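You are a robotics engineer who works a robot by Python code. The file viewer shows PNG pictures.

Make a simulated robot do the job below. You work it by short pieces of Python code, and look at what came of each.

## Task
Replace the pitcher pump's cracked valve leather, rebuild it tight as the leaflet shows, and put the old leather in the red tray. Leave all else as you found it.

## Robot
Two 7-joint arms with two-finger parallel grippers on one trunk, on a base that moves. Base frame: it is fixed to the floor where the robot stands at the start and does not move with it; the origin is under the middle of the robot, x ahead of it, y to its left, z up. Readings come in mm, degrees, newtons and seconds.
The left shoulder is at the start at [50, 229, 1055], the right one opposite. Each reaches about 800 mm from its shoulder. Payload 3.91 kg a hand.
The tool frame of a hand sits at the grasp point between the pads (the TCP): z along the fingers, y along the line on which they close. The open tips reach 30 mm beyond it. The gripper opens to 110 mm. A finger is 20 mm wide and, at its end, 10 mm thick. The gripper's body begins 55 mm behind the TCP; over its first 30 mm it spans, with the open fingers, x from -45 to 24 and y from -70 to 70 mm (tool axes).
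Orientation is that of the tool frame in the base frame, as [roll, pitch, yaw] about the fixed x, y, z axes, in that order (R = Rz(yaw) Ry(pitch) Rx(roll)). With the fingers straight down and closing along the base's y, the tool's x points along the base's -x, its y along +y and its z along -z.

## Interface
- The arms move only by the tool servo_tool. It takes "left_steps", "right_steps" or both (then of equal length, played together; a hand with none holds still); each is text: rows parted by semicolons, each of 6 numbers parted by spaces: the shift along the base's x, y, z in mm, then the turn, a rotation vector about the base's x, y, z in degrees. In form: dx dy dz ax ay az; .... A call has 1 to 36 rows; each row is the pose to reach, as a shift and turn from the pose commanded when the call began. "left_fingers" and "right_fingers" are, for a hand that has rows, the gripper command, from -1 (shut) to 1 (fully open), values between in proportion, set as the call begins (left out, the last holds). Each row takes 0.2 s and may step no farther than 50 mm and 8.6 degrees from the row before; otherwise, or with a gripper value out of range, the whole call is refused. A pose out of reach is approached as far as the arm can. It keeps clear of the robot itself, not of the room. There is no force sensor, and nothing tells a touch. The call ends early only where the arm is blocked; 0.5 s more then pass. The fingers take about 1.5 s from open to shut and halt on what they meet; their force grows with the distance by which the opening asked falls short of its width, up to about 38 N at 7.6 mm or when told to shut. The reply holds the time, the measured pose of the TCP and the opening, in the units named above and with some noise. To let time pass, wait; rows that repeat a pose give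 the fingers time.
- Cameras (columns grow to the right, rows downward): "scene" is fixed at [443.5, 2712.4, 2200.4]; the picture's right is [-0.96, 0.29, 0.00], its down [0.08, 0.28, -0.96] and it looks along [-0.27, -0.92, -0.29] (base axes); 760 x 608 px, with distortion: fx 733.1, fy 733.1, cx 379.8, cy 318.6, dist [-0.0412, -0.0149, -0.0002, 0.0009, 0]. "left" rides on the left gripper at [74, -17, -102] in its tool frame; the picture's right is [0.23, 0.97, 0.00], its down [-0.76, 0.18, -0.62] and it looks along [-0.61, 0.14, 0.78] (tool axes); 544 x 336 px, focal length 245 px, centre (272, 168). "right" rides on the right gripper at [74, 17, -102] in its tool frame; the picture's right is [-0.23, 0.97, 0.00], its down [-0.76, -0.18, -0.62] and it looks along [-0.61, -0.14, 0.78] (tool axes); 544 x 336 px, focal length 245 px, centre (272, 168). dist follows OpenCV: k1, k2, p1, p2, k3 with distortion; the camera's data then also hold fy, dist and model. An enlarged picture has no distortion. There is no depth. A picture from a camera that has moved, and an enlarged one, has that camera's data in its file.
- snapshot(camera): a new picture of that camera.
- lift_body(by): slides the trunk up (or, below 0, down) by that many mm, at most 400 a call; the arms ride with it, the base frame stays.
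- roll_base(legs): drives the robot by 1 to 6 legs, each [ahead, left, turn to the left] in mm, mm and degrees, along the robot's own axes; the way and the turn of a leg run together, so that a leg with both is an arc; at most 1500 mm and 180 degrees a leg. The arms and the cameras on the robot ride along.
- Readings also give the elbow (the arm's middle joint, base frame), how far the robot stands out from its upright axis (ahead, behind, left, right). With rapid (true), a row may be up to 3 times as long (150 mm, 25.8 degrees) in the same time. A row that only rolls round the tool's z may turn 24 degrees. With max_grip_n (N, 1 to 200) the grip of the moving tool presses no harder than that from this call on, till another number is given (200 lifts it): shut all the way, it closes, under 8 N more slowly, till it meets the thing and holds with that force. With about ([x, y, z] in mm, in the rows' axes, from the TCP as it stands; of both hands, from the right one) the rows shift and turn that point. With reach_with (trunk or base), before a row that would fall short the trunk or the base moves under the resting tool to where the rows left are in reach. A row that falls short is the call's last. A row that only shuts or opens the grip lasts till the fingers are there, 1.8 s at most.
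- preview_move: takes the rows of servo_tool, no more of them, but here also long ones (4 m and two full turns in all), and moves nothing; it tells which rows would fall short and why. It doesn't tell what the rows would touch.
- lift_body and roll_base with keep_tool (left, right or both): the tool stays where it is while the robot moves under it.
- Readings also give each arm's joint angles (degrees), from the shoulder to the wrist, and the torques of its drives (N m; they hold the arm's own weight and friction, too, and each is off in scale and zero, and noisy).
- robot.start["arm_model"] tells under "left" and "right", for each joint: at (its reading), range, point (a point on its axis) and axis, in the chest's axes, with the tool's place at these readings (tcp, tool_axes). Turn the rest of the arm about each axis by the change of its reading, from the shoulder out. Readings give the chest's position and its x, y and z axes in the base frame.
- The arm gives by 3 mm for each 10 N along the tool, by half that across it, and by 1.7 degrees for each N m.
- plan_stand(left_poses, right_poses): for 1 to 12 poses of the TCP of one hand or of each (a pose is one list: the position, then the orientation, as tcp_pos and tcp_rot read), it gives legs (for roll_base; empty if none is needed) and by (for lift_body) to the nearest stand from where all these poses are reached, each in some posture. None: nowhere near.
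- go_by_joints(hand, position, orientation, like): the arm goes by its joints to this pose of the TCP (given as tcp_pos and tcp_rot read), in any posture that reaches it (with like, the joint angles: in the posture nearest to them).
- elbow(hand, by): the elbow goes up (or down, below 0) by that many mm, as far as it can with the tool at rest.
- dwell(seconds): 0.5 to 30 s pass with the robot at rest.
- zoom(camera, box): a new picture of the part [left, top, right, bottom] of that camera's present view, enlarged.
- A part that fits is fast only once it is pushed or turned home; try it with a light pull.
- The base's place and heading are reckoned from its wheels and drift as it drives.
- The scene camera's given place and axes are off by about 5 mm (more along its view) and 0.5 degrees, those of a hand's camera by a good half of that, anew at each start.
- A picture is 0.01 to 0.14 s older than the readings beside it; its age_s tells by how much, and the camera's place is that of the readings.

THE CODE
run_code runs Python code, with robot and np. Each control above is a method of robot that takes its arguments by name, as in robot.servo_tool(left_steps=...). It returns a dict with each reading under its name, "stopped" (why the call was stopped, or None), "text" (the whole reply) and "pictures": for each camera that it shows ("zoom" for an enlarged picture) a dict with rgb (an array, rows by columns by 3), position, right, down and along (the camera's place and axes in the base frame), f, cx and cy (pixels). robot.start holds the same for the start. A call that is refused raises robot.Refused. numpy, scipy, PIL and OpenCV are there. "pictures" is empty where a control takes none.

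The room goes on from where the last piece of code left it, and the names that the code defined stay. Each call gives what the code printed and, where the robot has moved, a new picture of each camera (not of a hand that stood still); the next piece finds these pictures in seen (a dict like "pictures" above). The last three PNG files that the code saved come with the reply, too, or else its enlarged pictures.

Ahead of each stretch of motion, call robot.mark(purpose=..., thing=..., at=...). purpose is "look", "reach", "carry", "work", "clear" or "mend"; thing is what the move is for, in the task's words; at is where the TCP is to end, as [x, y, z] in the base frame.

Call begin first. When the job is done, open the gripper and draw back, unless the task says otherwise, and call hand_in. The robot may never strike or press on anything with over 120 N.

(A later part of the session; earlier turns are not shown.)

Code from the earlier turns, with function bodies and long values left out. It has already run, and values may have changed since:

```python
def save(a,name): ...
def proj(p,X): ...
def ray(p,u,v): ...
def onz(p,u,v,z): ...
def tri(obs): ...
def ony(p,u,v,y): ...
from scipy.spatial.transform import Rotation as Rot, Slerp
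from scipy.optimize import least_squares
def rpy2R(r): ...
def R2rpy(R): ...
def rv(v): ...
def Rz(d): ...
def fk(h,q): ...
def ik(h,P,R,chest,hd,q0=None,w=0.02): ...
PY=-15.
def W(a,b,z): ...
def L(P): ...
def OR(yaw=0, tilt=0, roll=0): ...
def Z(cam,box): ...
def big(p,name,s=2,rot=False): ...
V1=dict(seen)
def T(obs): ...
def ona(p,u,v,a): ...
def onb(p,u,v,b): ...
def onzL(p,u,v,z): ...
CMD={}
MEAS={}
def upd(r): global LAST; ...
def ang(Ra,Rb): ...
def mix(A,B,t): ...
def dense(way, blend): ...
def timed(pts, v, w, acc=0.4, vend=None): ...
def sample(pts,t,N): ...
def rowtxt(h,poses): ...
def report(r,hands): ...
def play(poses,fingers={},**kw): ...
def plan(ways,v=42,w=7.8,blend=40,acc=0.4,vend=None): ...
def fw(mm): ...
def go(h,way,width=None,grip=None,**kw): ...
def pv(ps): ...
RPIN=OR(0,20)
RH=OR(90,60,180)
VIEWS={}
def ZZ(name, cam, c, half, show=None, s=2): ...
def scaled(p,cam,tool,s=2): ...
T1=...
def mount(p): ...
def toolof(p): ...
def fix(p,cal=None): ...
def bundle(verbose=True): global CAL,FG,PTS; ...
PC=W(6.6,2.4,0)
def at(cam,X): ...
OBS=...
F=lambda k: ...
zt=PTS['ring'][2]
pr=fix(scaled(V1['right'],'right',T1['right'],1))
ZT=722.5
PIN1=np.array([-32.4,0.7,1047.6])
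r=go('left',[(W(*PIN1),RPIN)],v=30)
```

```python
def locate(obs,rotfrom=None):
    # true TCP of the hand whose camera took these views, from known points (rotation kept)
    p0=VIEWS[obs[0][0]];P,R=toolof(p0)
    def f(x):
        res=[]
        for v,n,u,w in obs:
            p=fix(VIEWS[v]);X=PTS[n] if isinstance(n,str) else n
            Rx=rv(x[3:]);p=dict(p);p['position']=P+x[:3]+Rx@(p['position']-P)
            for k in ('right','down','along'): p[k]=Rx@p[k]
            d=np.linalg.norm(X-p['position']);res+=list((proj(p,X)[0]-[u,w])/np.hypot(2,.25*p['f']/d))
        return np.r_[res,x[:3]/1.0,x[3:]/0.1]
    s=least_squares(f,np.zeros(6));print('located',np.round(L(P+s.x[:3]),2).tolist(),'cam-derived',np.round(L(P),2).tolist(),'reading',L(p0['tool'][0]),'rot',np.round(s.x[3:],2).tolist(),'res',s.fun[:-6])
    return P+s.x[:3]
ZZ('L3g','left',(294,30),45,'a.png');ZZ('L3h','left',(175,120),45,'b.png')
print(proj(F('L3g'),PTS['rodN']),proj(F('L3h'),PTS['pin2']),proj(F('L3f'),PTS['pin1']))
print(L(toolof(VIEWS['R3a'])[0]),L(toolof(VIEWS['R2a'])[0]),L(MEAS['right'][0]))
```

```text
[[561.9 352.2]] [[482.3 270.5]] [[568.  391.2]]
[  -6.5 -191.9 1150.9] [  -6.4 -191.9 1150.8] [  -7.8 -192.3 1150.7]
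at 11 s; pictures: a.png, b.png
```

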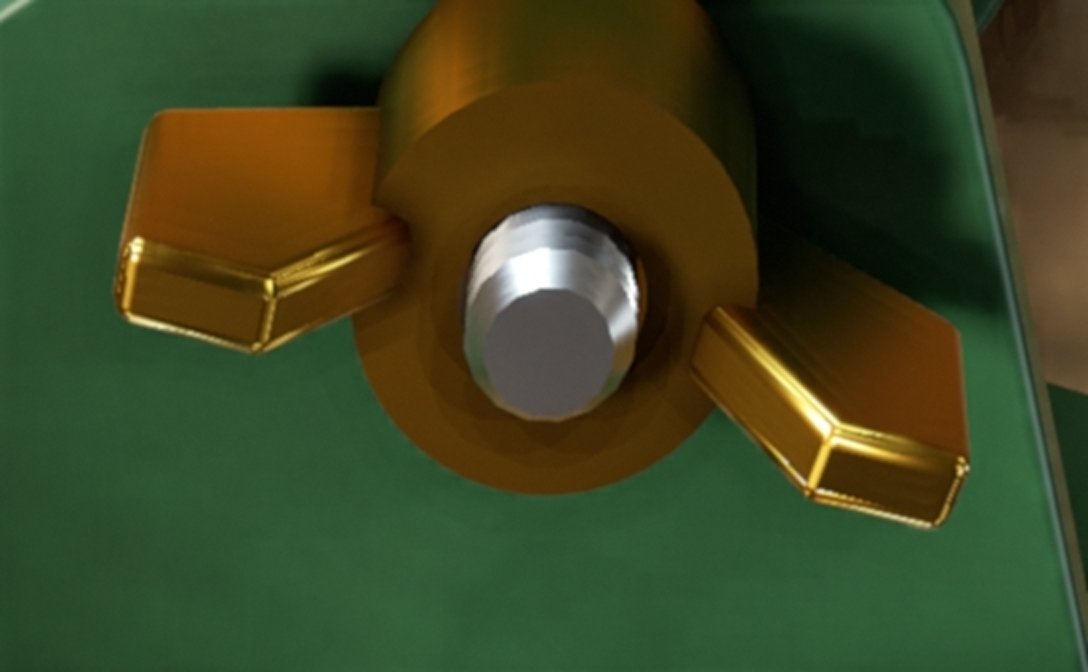

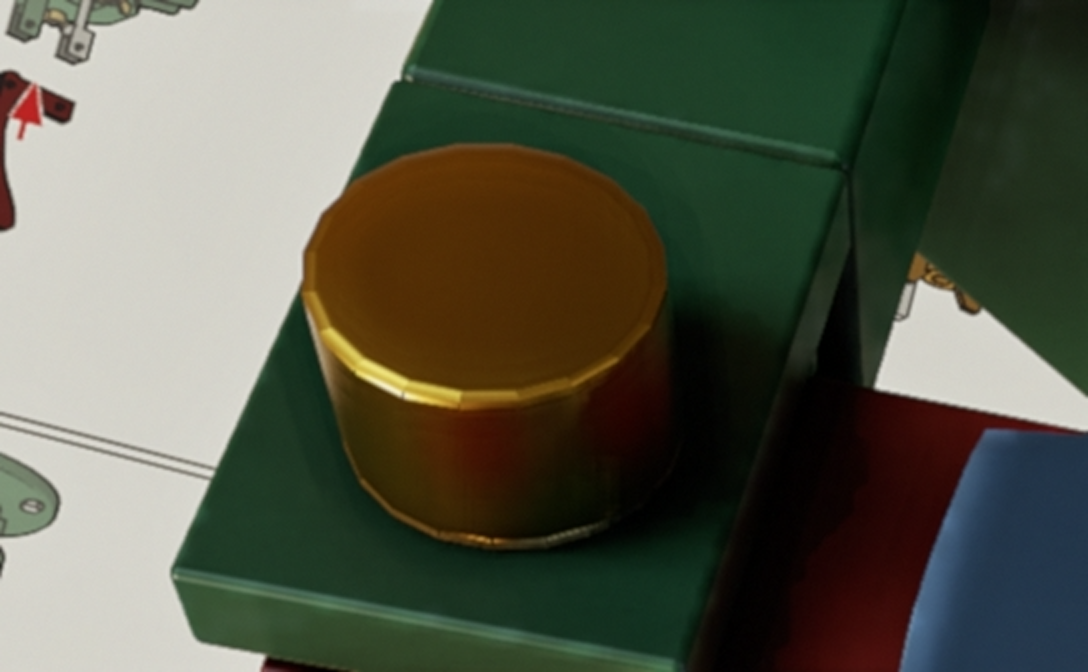

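```python
OBS+=[('L3g','rodN',550,353),('L3h','pin2',485,269),('L3f','pin1',563,385),('L3f','slot++',679,186),('L3f','clev_ni-',328,635),('L3h','bear_no-',174,574),('L3h','bear_ni-',198,640),('R3a','clev_fi-',783,246),('R3a','clev_fo-',840,233),('R3a','slot++',928,496),('R3a','slot-+',681,556),('R3a','pin1tip',977,201)]
bundle()
def pose(h):
    p=dict(robot.snapshot(camera=h)['pictures'][h]);p['cam']=h;return toolof(p)
def report(r,hands):
    for h in hands:
        P,R=pose(h);dP=Rz(PY).T@(P-CMD[h][0]);dR=Rz(PY).T@np.degrees(Rot.from_matrix(R@CMD[h][1].T).as_rotvec())
        print(h,'at',np.round(L(P),2).tolist(),'err',np.round(dP,2).tolist(),np.round(dR,2).tolist(),'w',r[h+'_width'],'q',np.round(r[h+'_joint angles']).astype(int).tolist(),'tq',r[h+'_joint torques'])
    print('t',r['time_s'],'chest z',r['chest position'][2],'stopped',r['stopped'])
report(r,['left','right'])
P,R=pose('left')
for sx in (1,-1): print(L(P+R@[sx*FG[0],0,FG[2]]))
for k in ('L1b','L2a','L3f','R1a','R2a'): print(k,L(toolof(VIEWS[k])[0]),L(VIEWS[k]['tool'][0]))
```

```text
cal [-1.7, 0.4, 0.76, 0.41, -0.11, -0.13, -0.94, 0.28, -1.0, -0.02, -0.38, 0.43, 9.83, 1.14, 29.34]
sd [0.36, 0.28, 0.74, 0.09, 0.08, 0.1, 0.45, 0.28, 0.77, 0.07, 0.13, 0.11, 0.15, 0.14, 0.57] rms 0.6606317612700257
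  off ('L1a', 'stud') [-2.9  0.5]
  off ('L1a', 'ring') [-1.5  1.6]
  off ('ZL', -1, -1) [ 0.1 -2.3]
bear_fo- [  11.3  -71.1 1038. ]
bear_ni- [  -5.9  -71.3 1038.4]
bear_no+ [ -11.2  -47.7 1037.5]
bear_no- [ -11.3  -71.4 1038.4]
clev_fi- [   5.3  -12.  1038.9]
clev_fo- [  11.1  -10.9 1037.7]
clev_ni+ [  -5.7   12.3 1038.2]
clev_ni- [  -6.1  -11.5 1038.6]
pin1 [ -22.9    0.7 1026.1]
pin1tip [  25.8    1.8 1024.9]
pin2 [ -22.8  -59.3 1026. ]
ring [274.1 381.6 725.9]
rodF [ 61.4  -0.7 984. ]
rodN [-61.8  -0.1 982.6]
slot++ [ 15.7  16.2 966.4]
slot-+ [-16.3  16.6 966.2]
slot-- [-16.4 -16.1 966.9]
stud [273.2 380.1 747.4]
left at [-30.83, -0.6, 1046.92] err [1.57, -1.3, -0.68] [-0.0, -0.04, -0.12] w 34.6 q [83, 26, -93, 122, 61, -90, 96] tq [11.25, 2.01, 6.59, 0.26, -0.31, 0.0, -0.23]
right at [-6.46, -191.9, 1150.87] err [0.14, 0.5, 0.87] [-0.1, -0.09, -0.01] w 35.5 q [65, 65, -66, 112, -51, 56, -59] tq [9.53, 1.97, 6.44, 1.12, 0.67, -0.6, -0.17]
t 10.5 chest z 1277.5 stopped None
[ -30.    -0.6 1016. ]
[ -11.5   -0.6 1022.7]
L1b [  49.4  209.5 1216.2] [  49.9  210.2 1216.4]
L2a [ -81.2   -3.  1101. ] [ -81.2   -2.6 1101. ]
L3f [ -30.8   -0.6 1046.9] [ -32.5   -1.2 1047.9]
R1a [ -20.4 -165.7 1171.7] [ -20.6 -164.9 1171.2]
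R2a [  -6.4 -191.9 1150.8] [  -7.7 -192.2 1150.7]
at 11 s; pictures: none, as the robot has not moved
```

```python
def adj(h,target,R=None,n=2,width=None,grip=None):
    # move by the difference between the true place and the target (pump frame)
    P,Rm=pose(h);d=W(*target)-P
    Rn=CMD[h][1] if R is None else R@Rm.T@CMD[h][1]
    A=CMD[h];B=(A[0]+d,Rn)
    ex={} if grip is None else dict(max_grip_n=grip)
    return play({h:[mix(A,B,(k+1)/n) for k in range(n)]},{} if width is None else {h:fw(width)},**ex)
def grip(h,width,force=None):
    ex={} if force is None else dict(max_grip_n=force)
    return play({h:[CMD[h]]},{h:fw(width)},**ex)
r=adj('left',[-32.2,0.7,1047.6],n=1)
```

```text
left at [-33.07, 1.53, 1049.02] err [0.7, -0.46, 0.74] [0.06, -0.09, -0.08] w 34.6 q [83, 27, -93, 122, 61, -90, 96] tq [11.63, 1.81, 6.47, 0.43, -0.25, -0.11, -0.23]
t 10.9 chest z 1277.5 stopped None
at 11 s; pictures: scene
```

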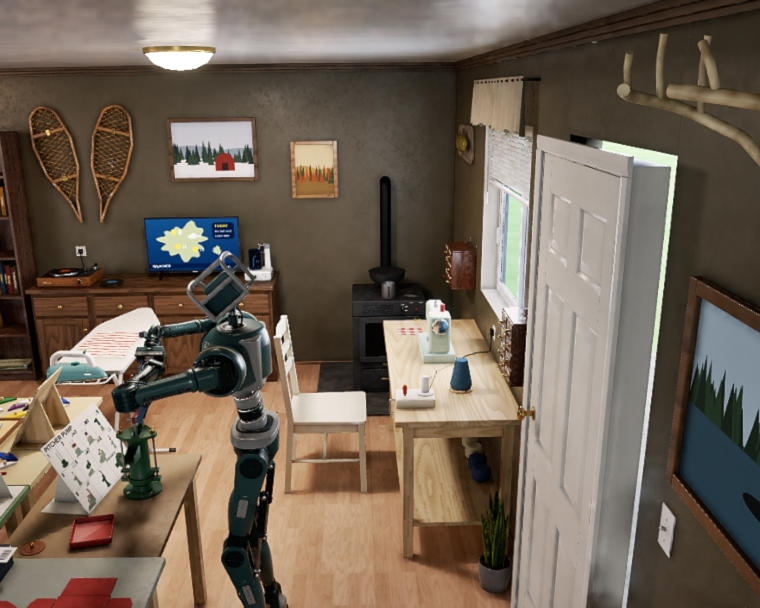

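```python
def rebase(h,d,dr=(0,0,0)):
    CMD[h]=(CMD[h][0]+Rz(PY)@np.array(d,float),rv(Rz(PY)@np.array(dr,float))@CMD[h][1])
rebase('left',(0.6,-0.5,0.8),(0.03,-0.05,-0.1));rebase('right',(0.14,0.5,0.87),(-0.1,-0.09,0))
PIN1=np.array([-32.2,0.7,1047.4])
r=play({'left':[(W(*PIN1),RPIN)]*3},{'left':-1})
ZZ('R4a','right',(262,62),45,'a.png');ZZ('L4f','left',(272,135),50,'b.png')
```

```text
left at [-32.21, -0.27, 1046.35] err [-0.01, -0.97, -1.05] [0.09, -0.04, -0.03] w 14.7 q [83, 26, -93, 122, 61, -90, 96] tq [11.4, 1.03, 6.27, 0.17, -0.27, -0.04, -0.22]
t 11.6 chest z 1277.5 stopped None
at 12 s; pictures: scene, left, a.png, b.png
```

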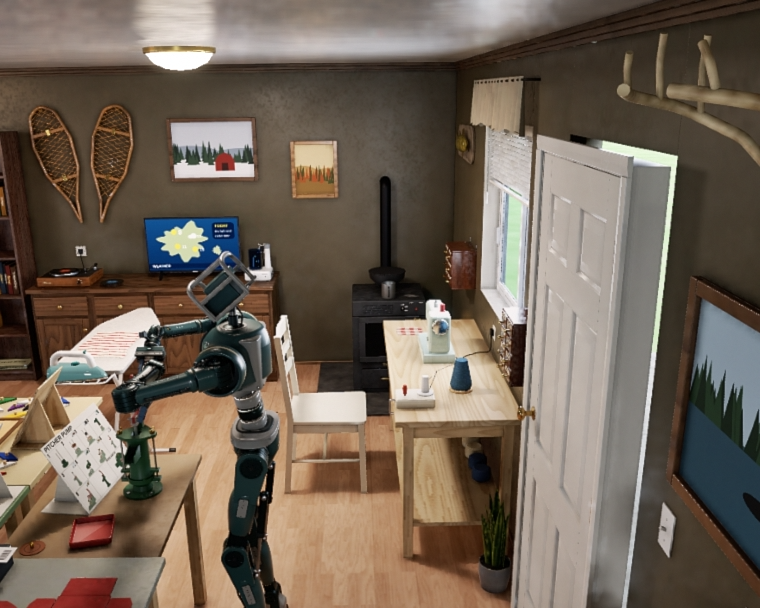

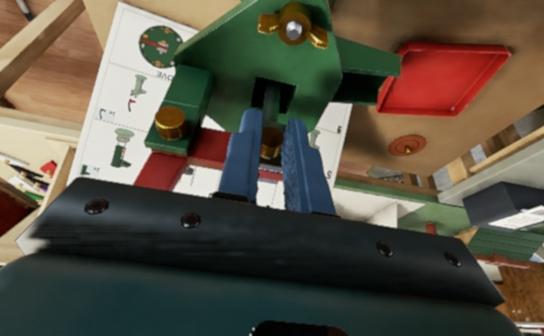

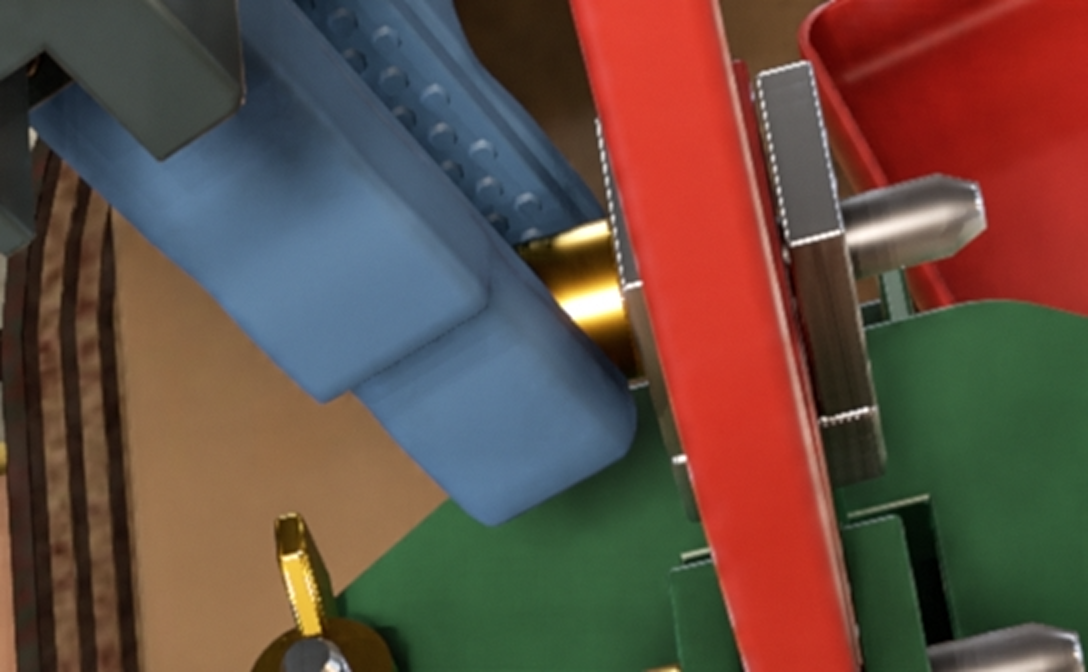

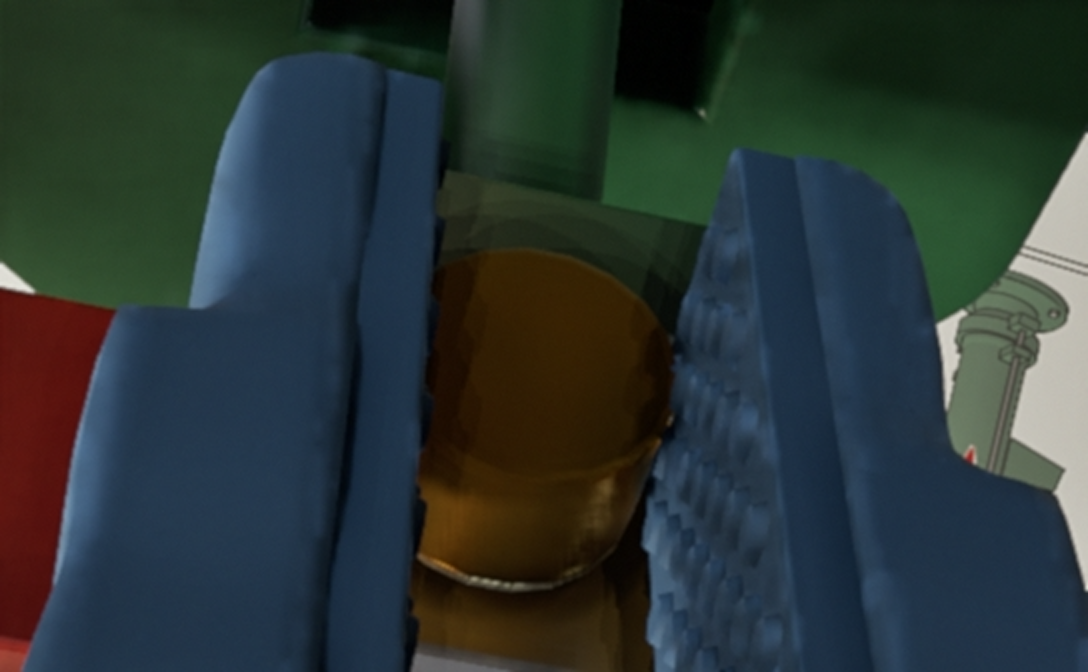

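```python
G={}
G['pin1']=pose('left')
robot.mark(purpose='work',thing='handle pin',at=W(-76,0.7,1047.4).round(0).tolist())
r=go('left',[(W(-76,0.7,1047.4),RPIN)],v=10,acc=0.3)
ZZ('R5a','right',(245,65),62,'a.png');ZZ('L5f','left',(272,135),50,'b.png')
```

```text
left at [-76.15, 1.02, 1046.99] err [-0.15, 0.32, -0.41] [0.01, -0.08, -0.18] w 14.7 q [82, 26, -94, 130, 60, -94, 104] tq [10.72, 1.71, 6.49, 0.41, -0.19, -0.12, -0.29]
t 13.4 chest z 1279.5 stopped None
at 13 s; pictures: scene, left, a.png, b.png
```

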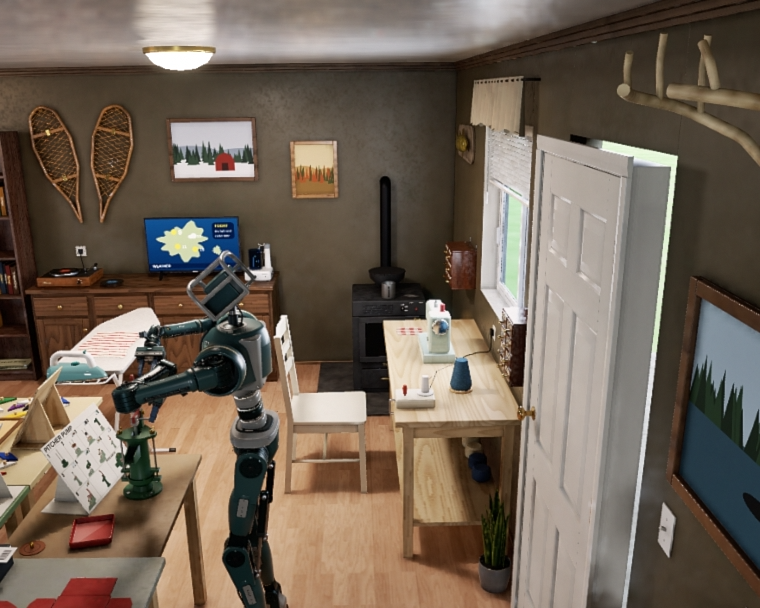

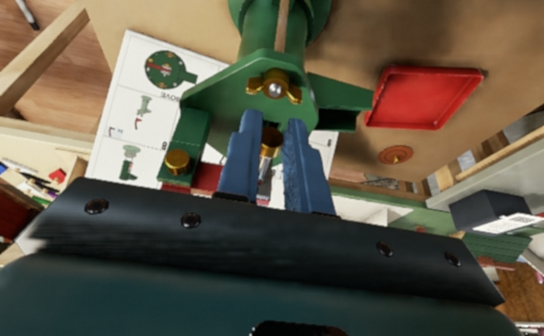

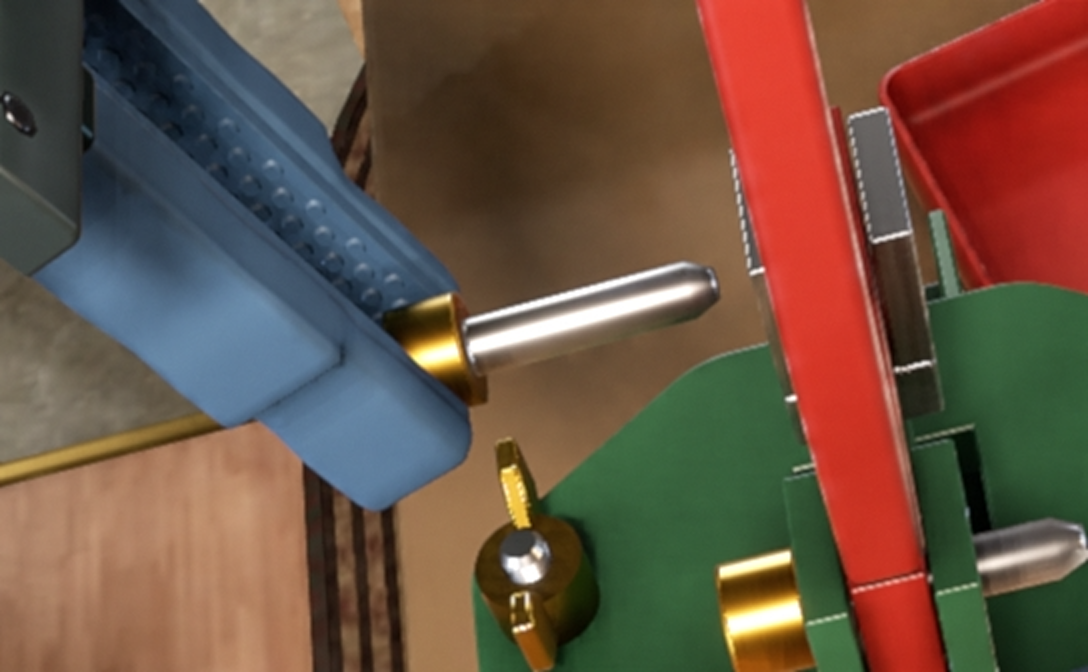

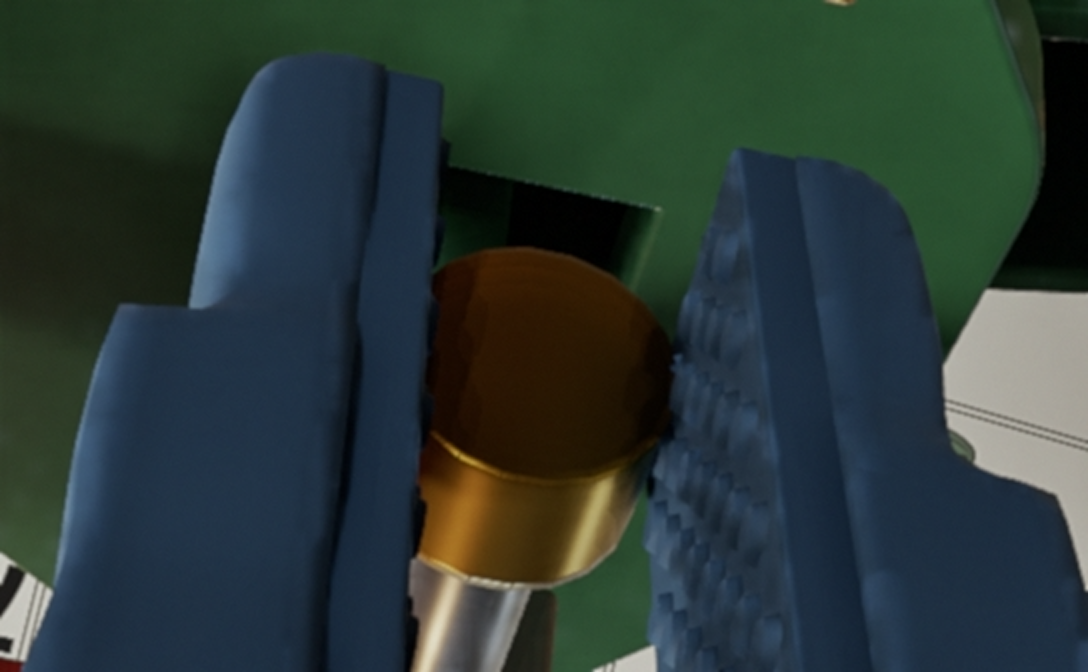

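```python
RPD=OR(0,13)
D1=np.array([-122,100,752.7]);D2=np.array([-122,145,752.7])
robot.mark(purpose='carry',thing='handle pin',at=W(*D1).round(0).tolist())
ps=plan({'left':[(W(-122,85,1040),OR(0,18)),(W(-122,100,800),RPD),(W(*D1),RPD)]},blend=[70,30],vend=0.08)
pv(ps);r=play(ps)
ZZ('L6f','left',(272,140),70,'b.png')
p=ZZ('S6','scene',(166,515),25,'a.png',s=1)
```

```text
15 rows; every row is in reach
left at [-122.72, 100.4, 751.49] err [-0.72, 0.4, -1.21] [0.07, -0.15, -0.19] w 14.7 q [51, 36, -116, 105, 24, -60, 99] tq [7.55, 2.25, 4.1, 2.65, -0.24, -0.05, -0.2]
t 16.7 chest z 1275.5 stopped None
at 17 s; pictures: scene, left, b.png, a.png
```

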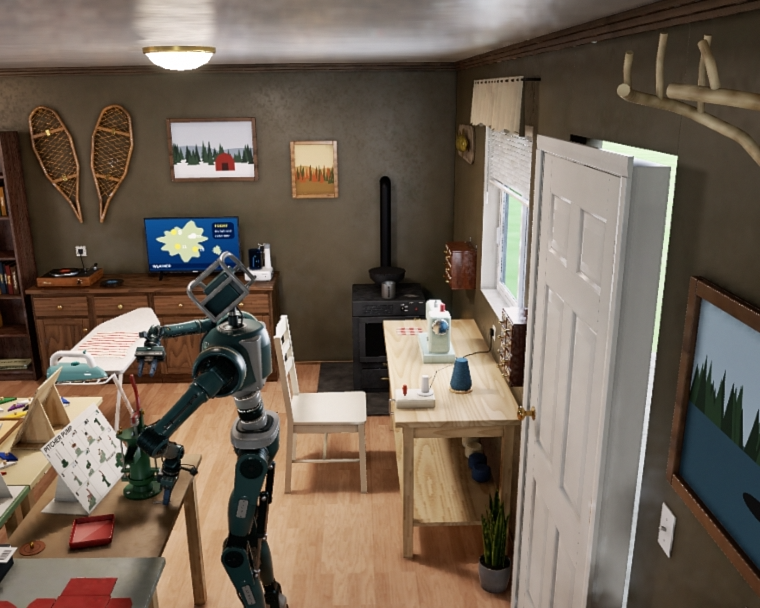

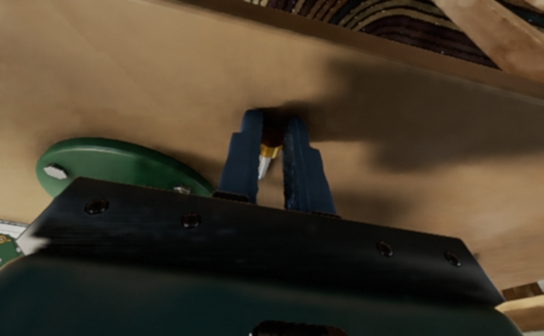

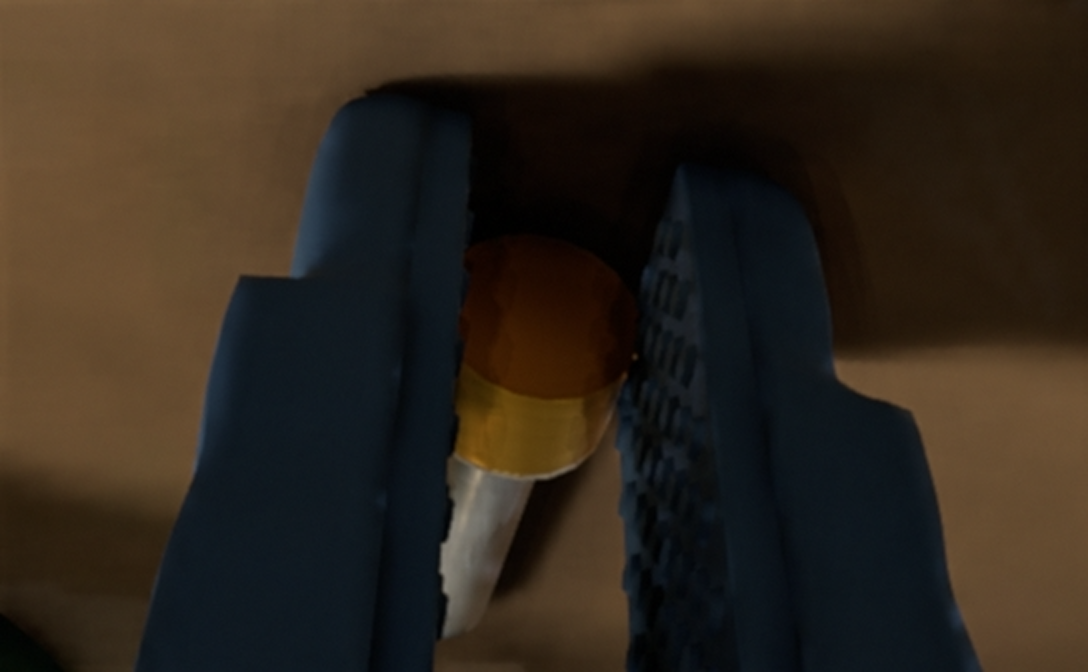

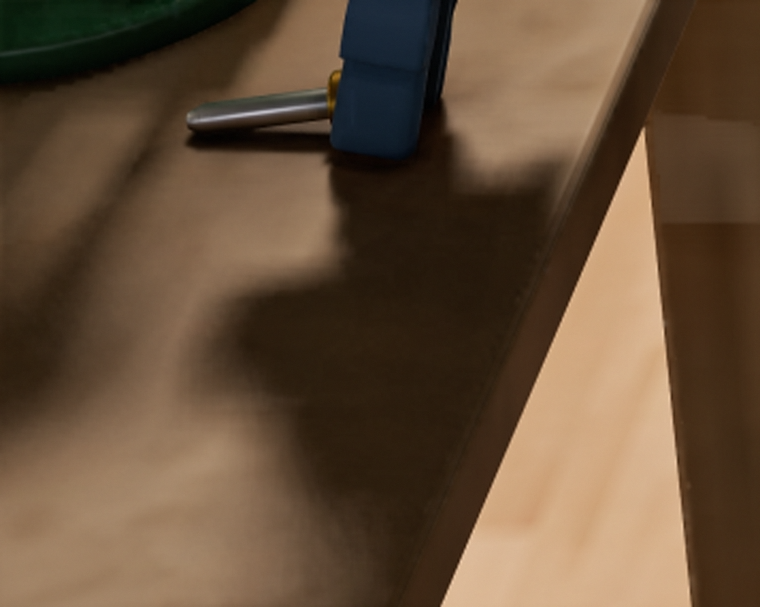

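```python
G['pin1_down']=pose('left')
robot.mark(purpose='clear',thing='handle pin',at=W(*D1).round(0).tolist())
r=grip('left',30)
ZZ('L7f','left',(272,140),70,'b.png')
p=ZZ('S7','scene',(166,505),25,'a.png',s=1)
```

```text
left at [-122.86, 100.33, 751.45] err [-0.86, 0.33, -1.25] [0.06, -0.18, -0.19] w 29.5 q [51, 36, -116, 105, 24, -60, 99] tq [8.02, 2.97, 4.05, 2.79, -0.09, -0.09, -0.25]
t 17.3 chest z 1275.5 stopped None
at 17 s; pictures: scene, left, b.png, a.png
```

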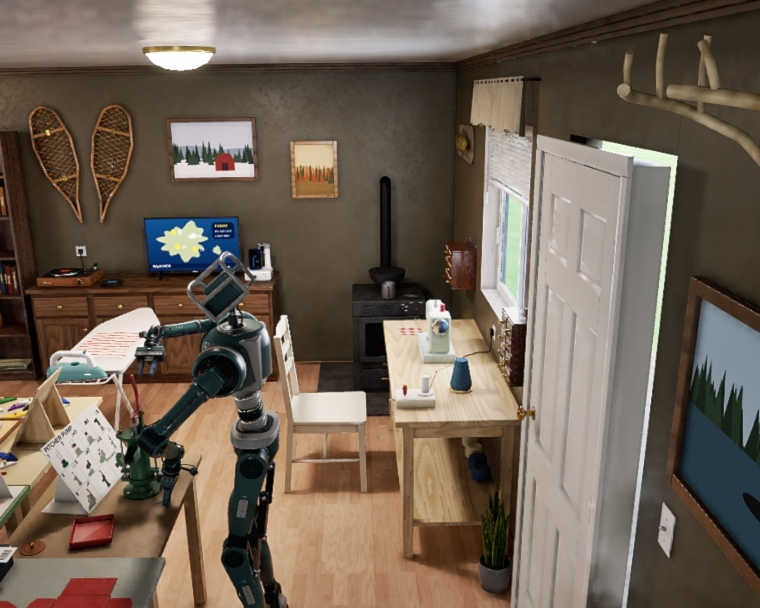

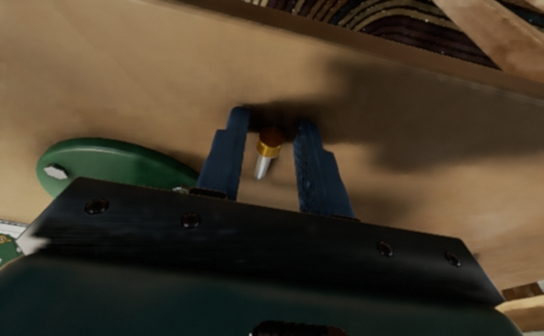

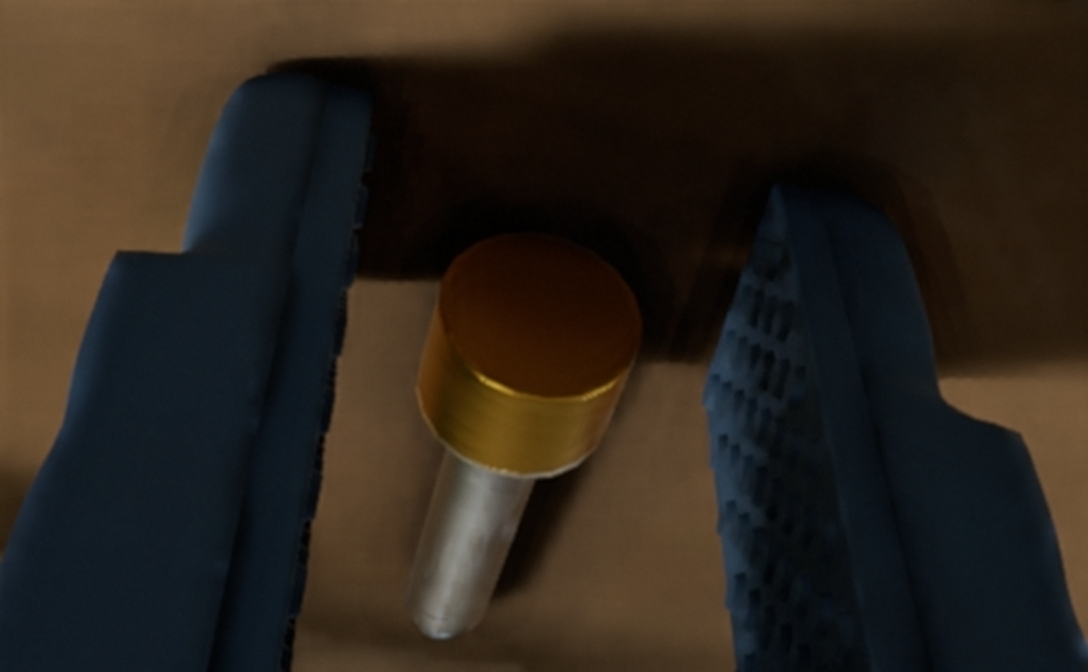

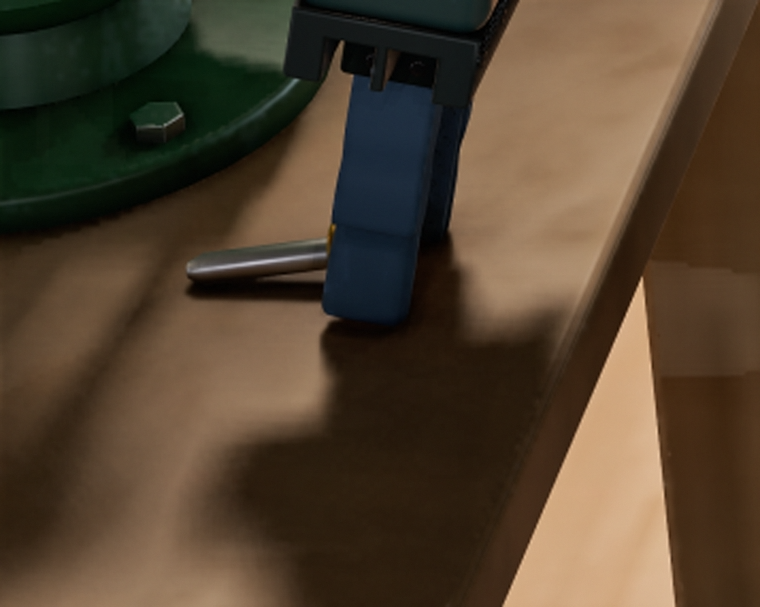

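```python
ZT=720.3
PIN2=np.array([-32.8,-59.6,1047.4])
robot.mark(purpose='reach',thing='handle pin',at=W(*PIN2).round(0).tolist())
ps=plan({'left':[(W(-124,100,800),RPD),(W(-135,60,1060),RPIN),(W(-75,-59.6,1075),RPIN),(W(*PIN2),RPIN)]},blend=[30,80,35],vend=0.08)
pv(ps);r=play(ps,{'left':fw(32)})
ZZ('R8a','right',(265,95),45,'a.png');ZZ('L8f','left',(272,135),62,'b.png')
```

```text
18 rows; every row is in reach
left at [-33.25, -59.48, 1046.45] err [-0.45, 0.12, -0.95] [-0.01, -0.06, -0.14] w 31.9 q [81, 15, -92, 114, 60, -93, 99] tq [11.71, 1.44, 6.67, 0.5, -0.32, -0.03, -0.22]
t 21.3 chest z 1277.2 stopped None
at 21 s; pictures: scene, left, a.png, b.png
```

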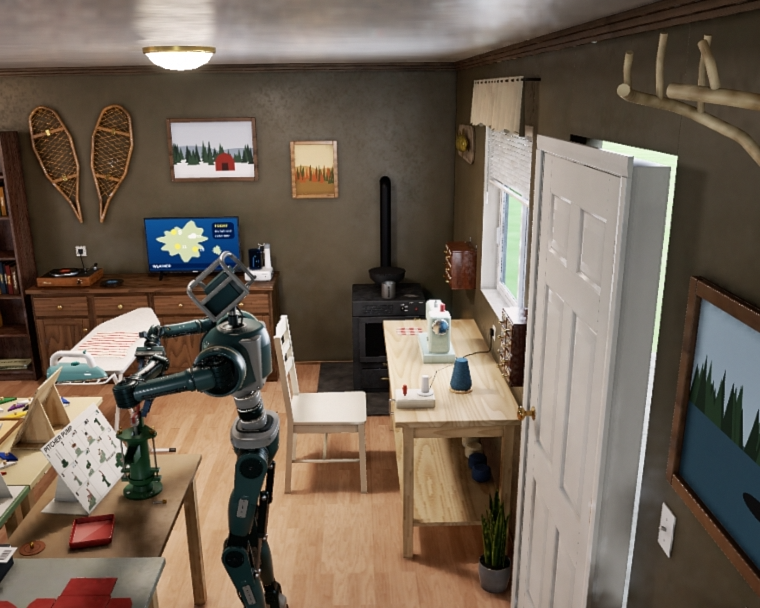

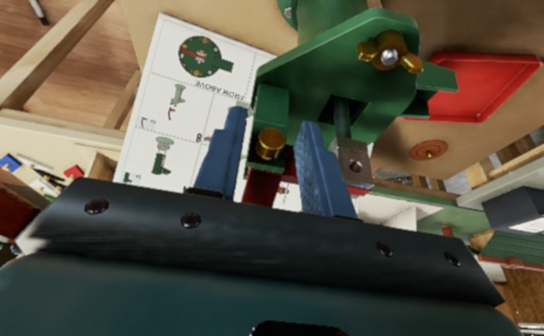

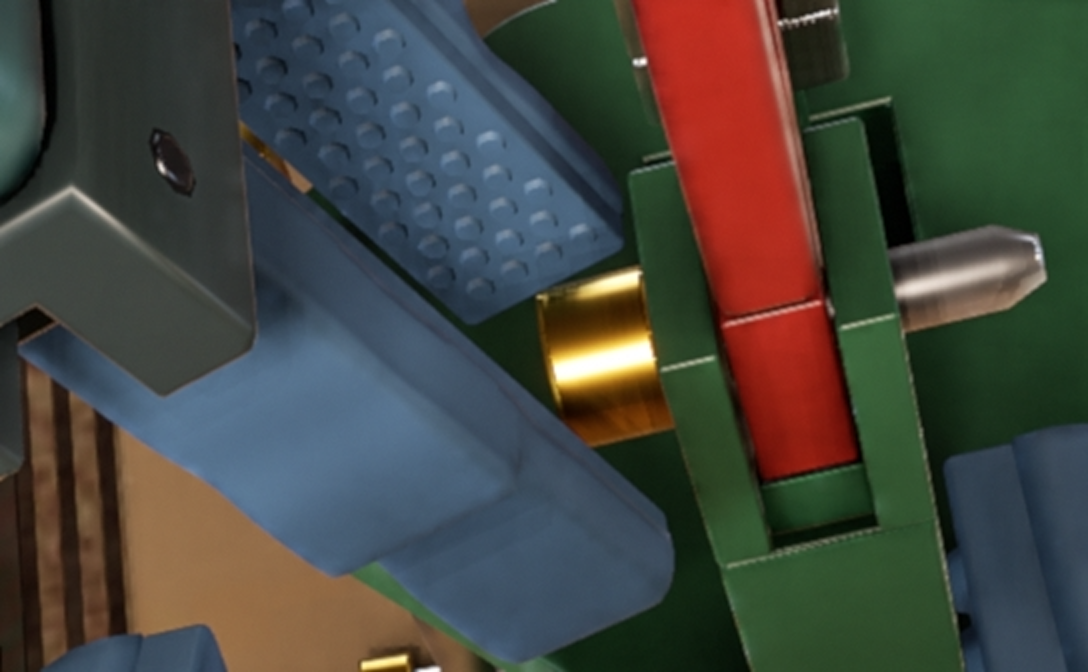

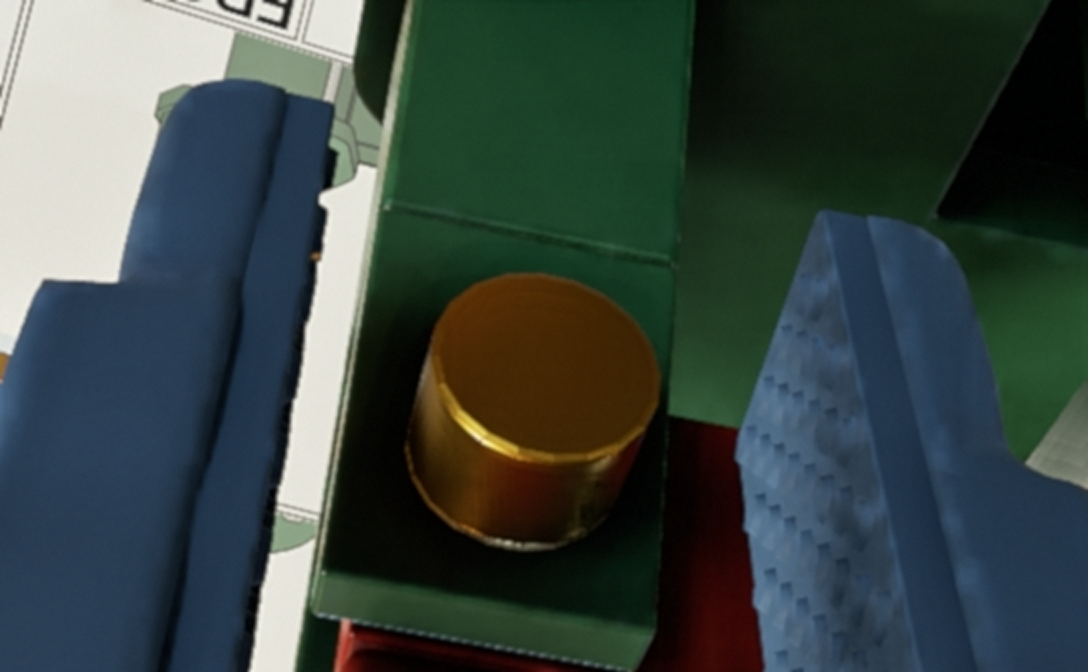

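```python
ZZ('L8h','left',(354,163),40,'c.png');ZZ('L8g','left',(389,57),45)
r=grip('left',0)
G['pin2']=pose('left')
robot.mark(purpose='work',thing='handle pin',at=W(-77,-59.6,1047.2).round(0).tolist())
r=go('left',[(W(-77,-59.6,1047.2),RPIN)],v=10,acc=0.3)
ZZ('R9a','right',(255,95),62,'a.png');ZZ('L9f','left',(272,135),50,'b.png')
```

```text
left at [-33.23, -59.5, 1046.58] err [-0.43, 0.1, -0.82] [-0.03, -0.08, -0.13] w 14.7 q [81, 15, -92, 114, 60, -93, 99] tq [11.55, 1.06, 6.81, 0.29, -0.27, -0.11, -0.21]
t 22.1 chest z 1277.2 stopped None
left at [-75.74, -60.48, 1045.92] err [1.26, -0.88, -1.28] [-0.0, -0.15, -0.17] w 14.7 q [80, 13, -92, 121, 60, -98, 106] tq [10.39, 0.39, 6.48, 0.46, -0.27, -0.18, -0.17]
t 23.8 chest z 1277.2 stopped None
at 24 s; pictures: scene, left, c.png, a.png, b.png
```

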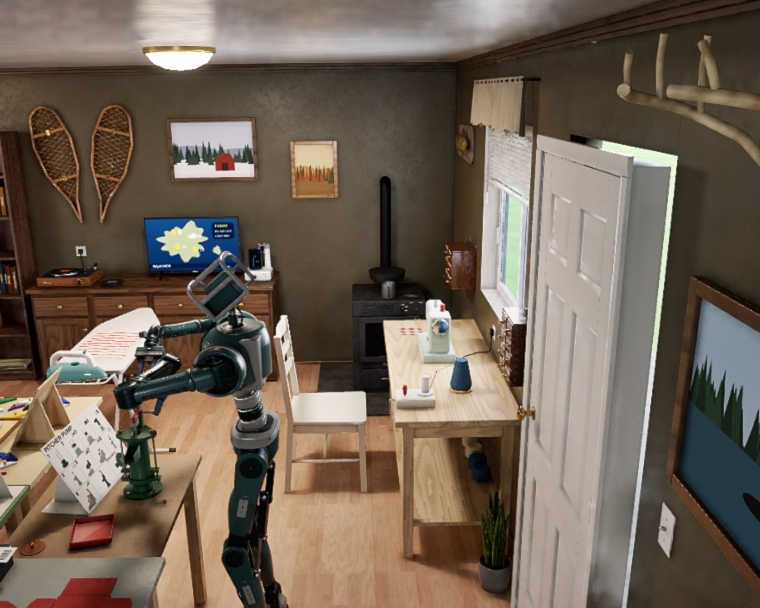

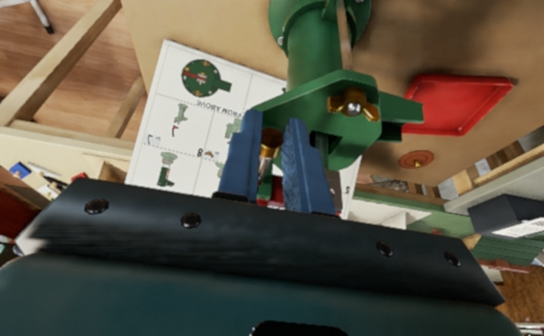

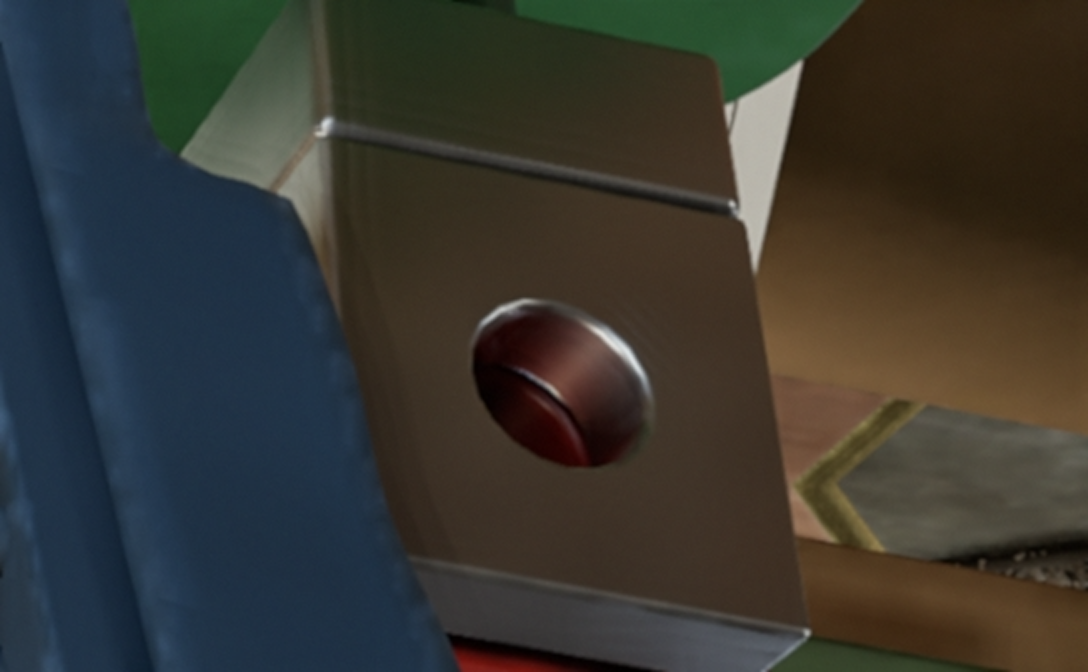

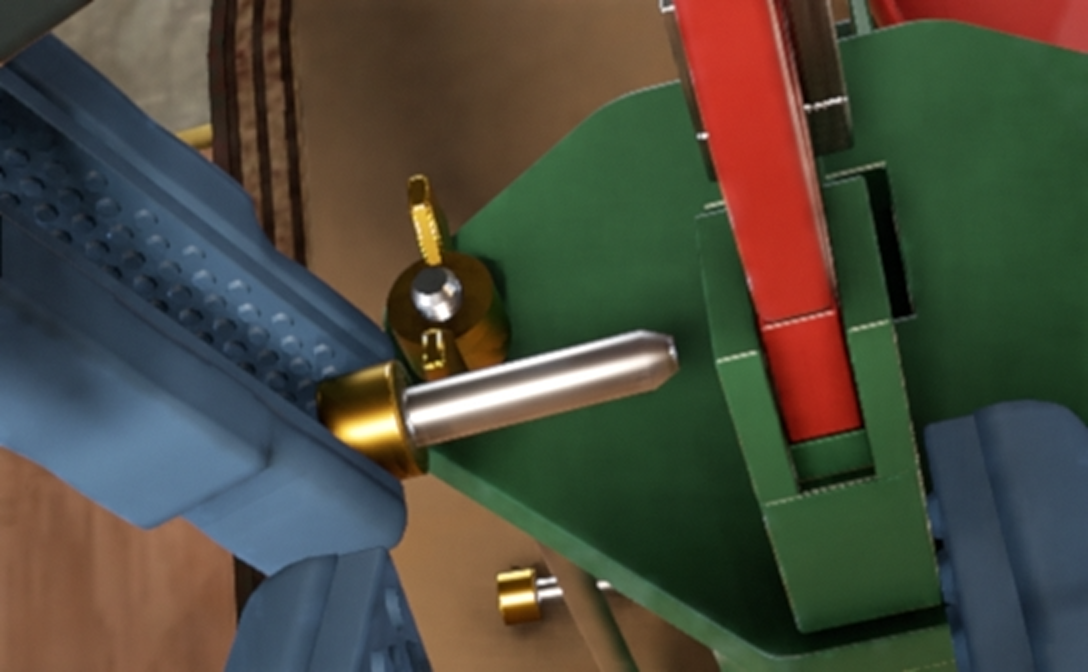

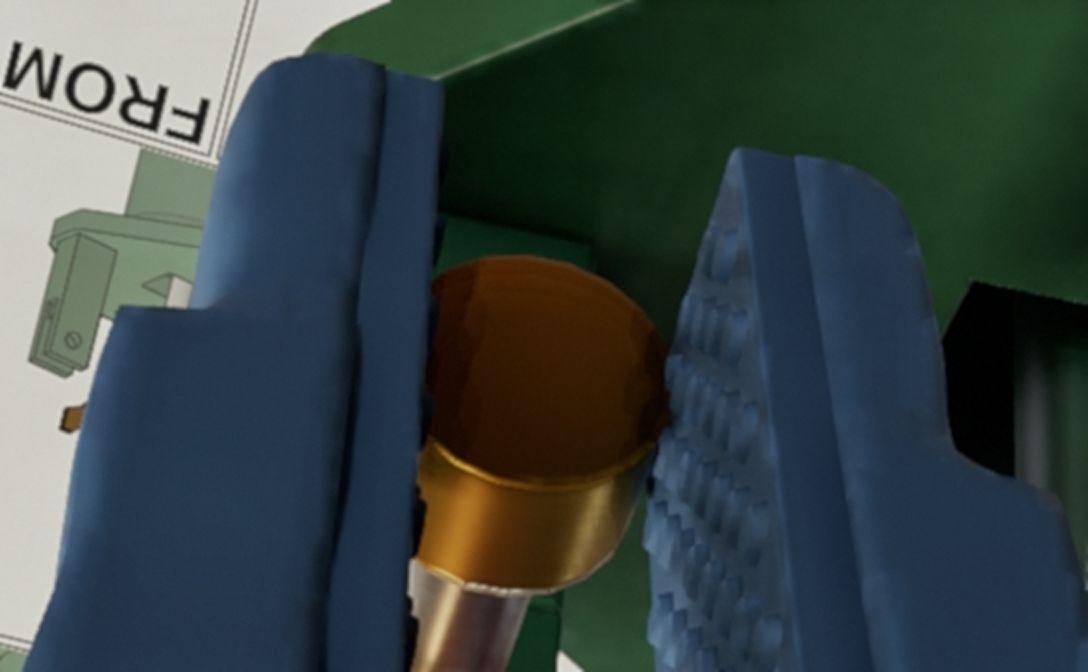

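```python
p=F('R1c')
print('outer',[ona(p,u,v,-5)[1:] for u,v in [(290,160),(300,190),(345,232),(430,280),(560,338),(700,390),(900,455),(1088,512)]])
print('inner',[ona(p,u,v,-5)[1:] for u,v in [(402,137),(430,178),(480,215),(580,265),(700,305),(900,350),(1088,382)]])
print('hole1',ona(F('L8h'),563,383,-11.3),ona(F('L8h'),472,355,-11.3),ona(F('L8h'),655,408,-11.3))
p=F('R9a');print('handle faces',onzL(p,763,327,1038),onzL(p,835,311,1038))
HG=np.array([-0.2,-72,1092])
ps=plan({'left':[(W(-125,-20,1047),RPIN),(W(-125,135,1030),OR(0,18)),(W(-122,145,800),RPD),(W(-122,145,752.3),RPD)],'right':[(W(-0.2,-130,1122),RH),(W(*HG),RH)]},blend={'left':[30,80,30],'right':[30]},vend=0.08)
pv(ps)
for a,b in zip(ps['left'],ps['right']): print(L(a[0]),L(b[0]))
```

```text
outer [array([ -68.1, 1039.5]), array([ -71.5, 1055.2]), array([ -71.6, 1077.5]), array([ -67.8, 1101.4]), array([ -61.4, 1126.2]), array([ -54.7, 1145.1]), array([ -46.1, 1164.8]), array([ -39.3, 1179. ])]
inner [array([ -48.3, 1041.5]), array([ -52.3, 1063.5]), array([ -52.5, 1082.8]), array([ -49.4, 1107. ]), array([ -43.6, 1125.3]), array([ -33. , 1145.2]), array([ -23.6, 1158.4])]
hole1 [ -11.3    1.  1025.7] [ -11.3   -3.9 1025.1] [ -11.3    5.9 1026.1]
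handle faces [  -4.6  -67.5 1038. ] [   4.9  -67.6 1038. ]
18 rows; left hand would fall short: row 5, 6, 7 (row 5: joint 4 at its end (1 is at the shoulder); short by 19.0 mm and 0.0 degrees; another posture of the arm reaches the last pose; with reach_with the robot looks for a place from which the rows are in reach)
[ -86.1  -52.1 1047.2] [  -6.1 -188.4 1149.2]
[-106.8  -34.6 1047. ] [  -5.4 -181.7 1146.1]
[-124.3   -0.4 1044.8] [  -4.4 -171.6 1141.4]
[-125.    39.5 1040.5] [  -3.3 -160.3 1136.1]
[-125.    79.1 1034.3] [  -2.2 -149.7 1131.2]
[-124.8  113.8 1015. ] [  -1.5 -139.7 1126.4]
[-124.4  133.4  981.5] [  -0.9 -130.4 1121.9]
[-123.9  138.7  945.8] [  -0.5 -121.8 1117.6]
[-123.5  140.1  912.6] [  -0.3 -113.9 1113.6]
[-123.1  141.4  882.6] [  -0.2 -106.6 1109.9]
[-122.7  142.6  855.6] [  -0.2 -100.  1106.5]
[-122.4  143.6  831.6] [  -0.2  -94.1 1103.4]
[-122.2  144.4  810.7] [  -0.2  -88.8 1100.7]
[-122.   144.9  792.9] [  -0.2  -84.1 1098.3]
[-122.   145.   778.2] [  -0.2  -80.1 1096.2]
[-122.   145.   766.5] [  -0.2  -76.8 1094.5]
[-122.   145.   757.9] [  -0.2  -74.1 1093.1]
[-122.   145.   752.3] [  -0.2  -72.  1092. ]
at 24 s; pictures: scene
```

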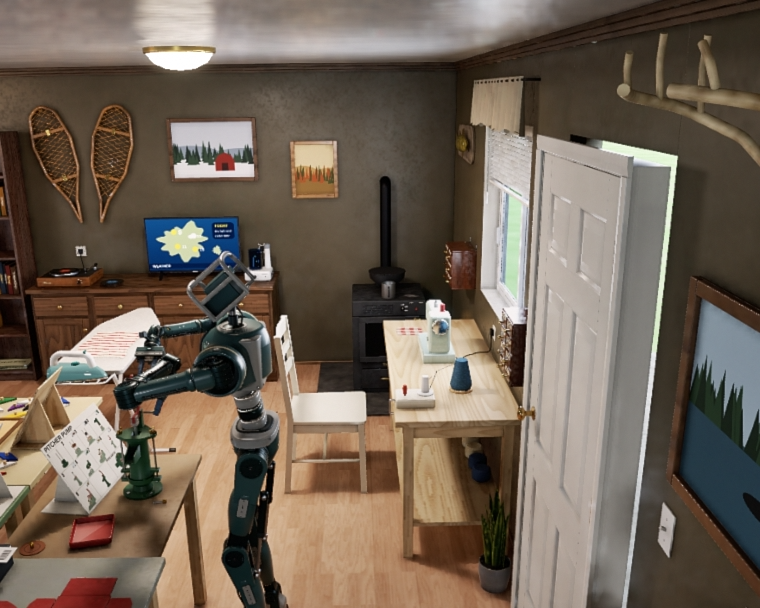

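```python
HG=np.array([0.1,-70,1090])
ps=plan({'left':[(W(-88,30,1045),OR(0,16)),(W(-100,135,1020),RPD),(W(-122,145,800),RPD),(W(-122,145,752.2),RPD)],'right':[(W(0,-130,1122),RH),(W(*HG),RH)]},blend={'left':[30,70,30],'right':[30]},vend=0.08)
t=robot.preview_move(**{h+'_steps':rowtxt(h,ps[h]) for h in ps})['text'];print(t)
if 'every row is in reach' in t:
    robot.mark(purpose='carry',thing='handle pin',at=W(*D2).round(0).tolist())
    r=play(ps,{'right':fw(30)})
    ZZ('L10f','left',(272,140),70,'b.png');ZZ('R10f','right',(272,140),70,'a.png')
```

```text
every row is in reach
left at [-121.38, 145.79, 751.0] err [0.62, 0.79, -1.2] [0.04, 0.02, -0.2] w 14.7 q [48, 45, -111, 106, 23, -57, 92] tq [7.43, 3.43, 4.02, 2.51, -0.03, 0.05, -0.28]
right at [-0.43, -70.74, 1089.35] err [-0.53, -0.74, -0.65] [-0.13, -0.06, -0.05] w 29.6 q [66, 46, -77, 110, -68, 42, -47] tq [11.2, 0.97, 6.42, 1.96, 0.44, -0.78, -0.19]
t 27.6 chest z 1276.6 stopped None
at 28 s; pictures: scene, right, left, b.png, a.png
```

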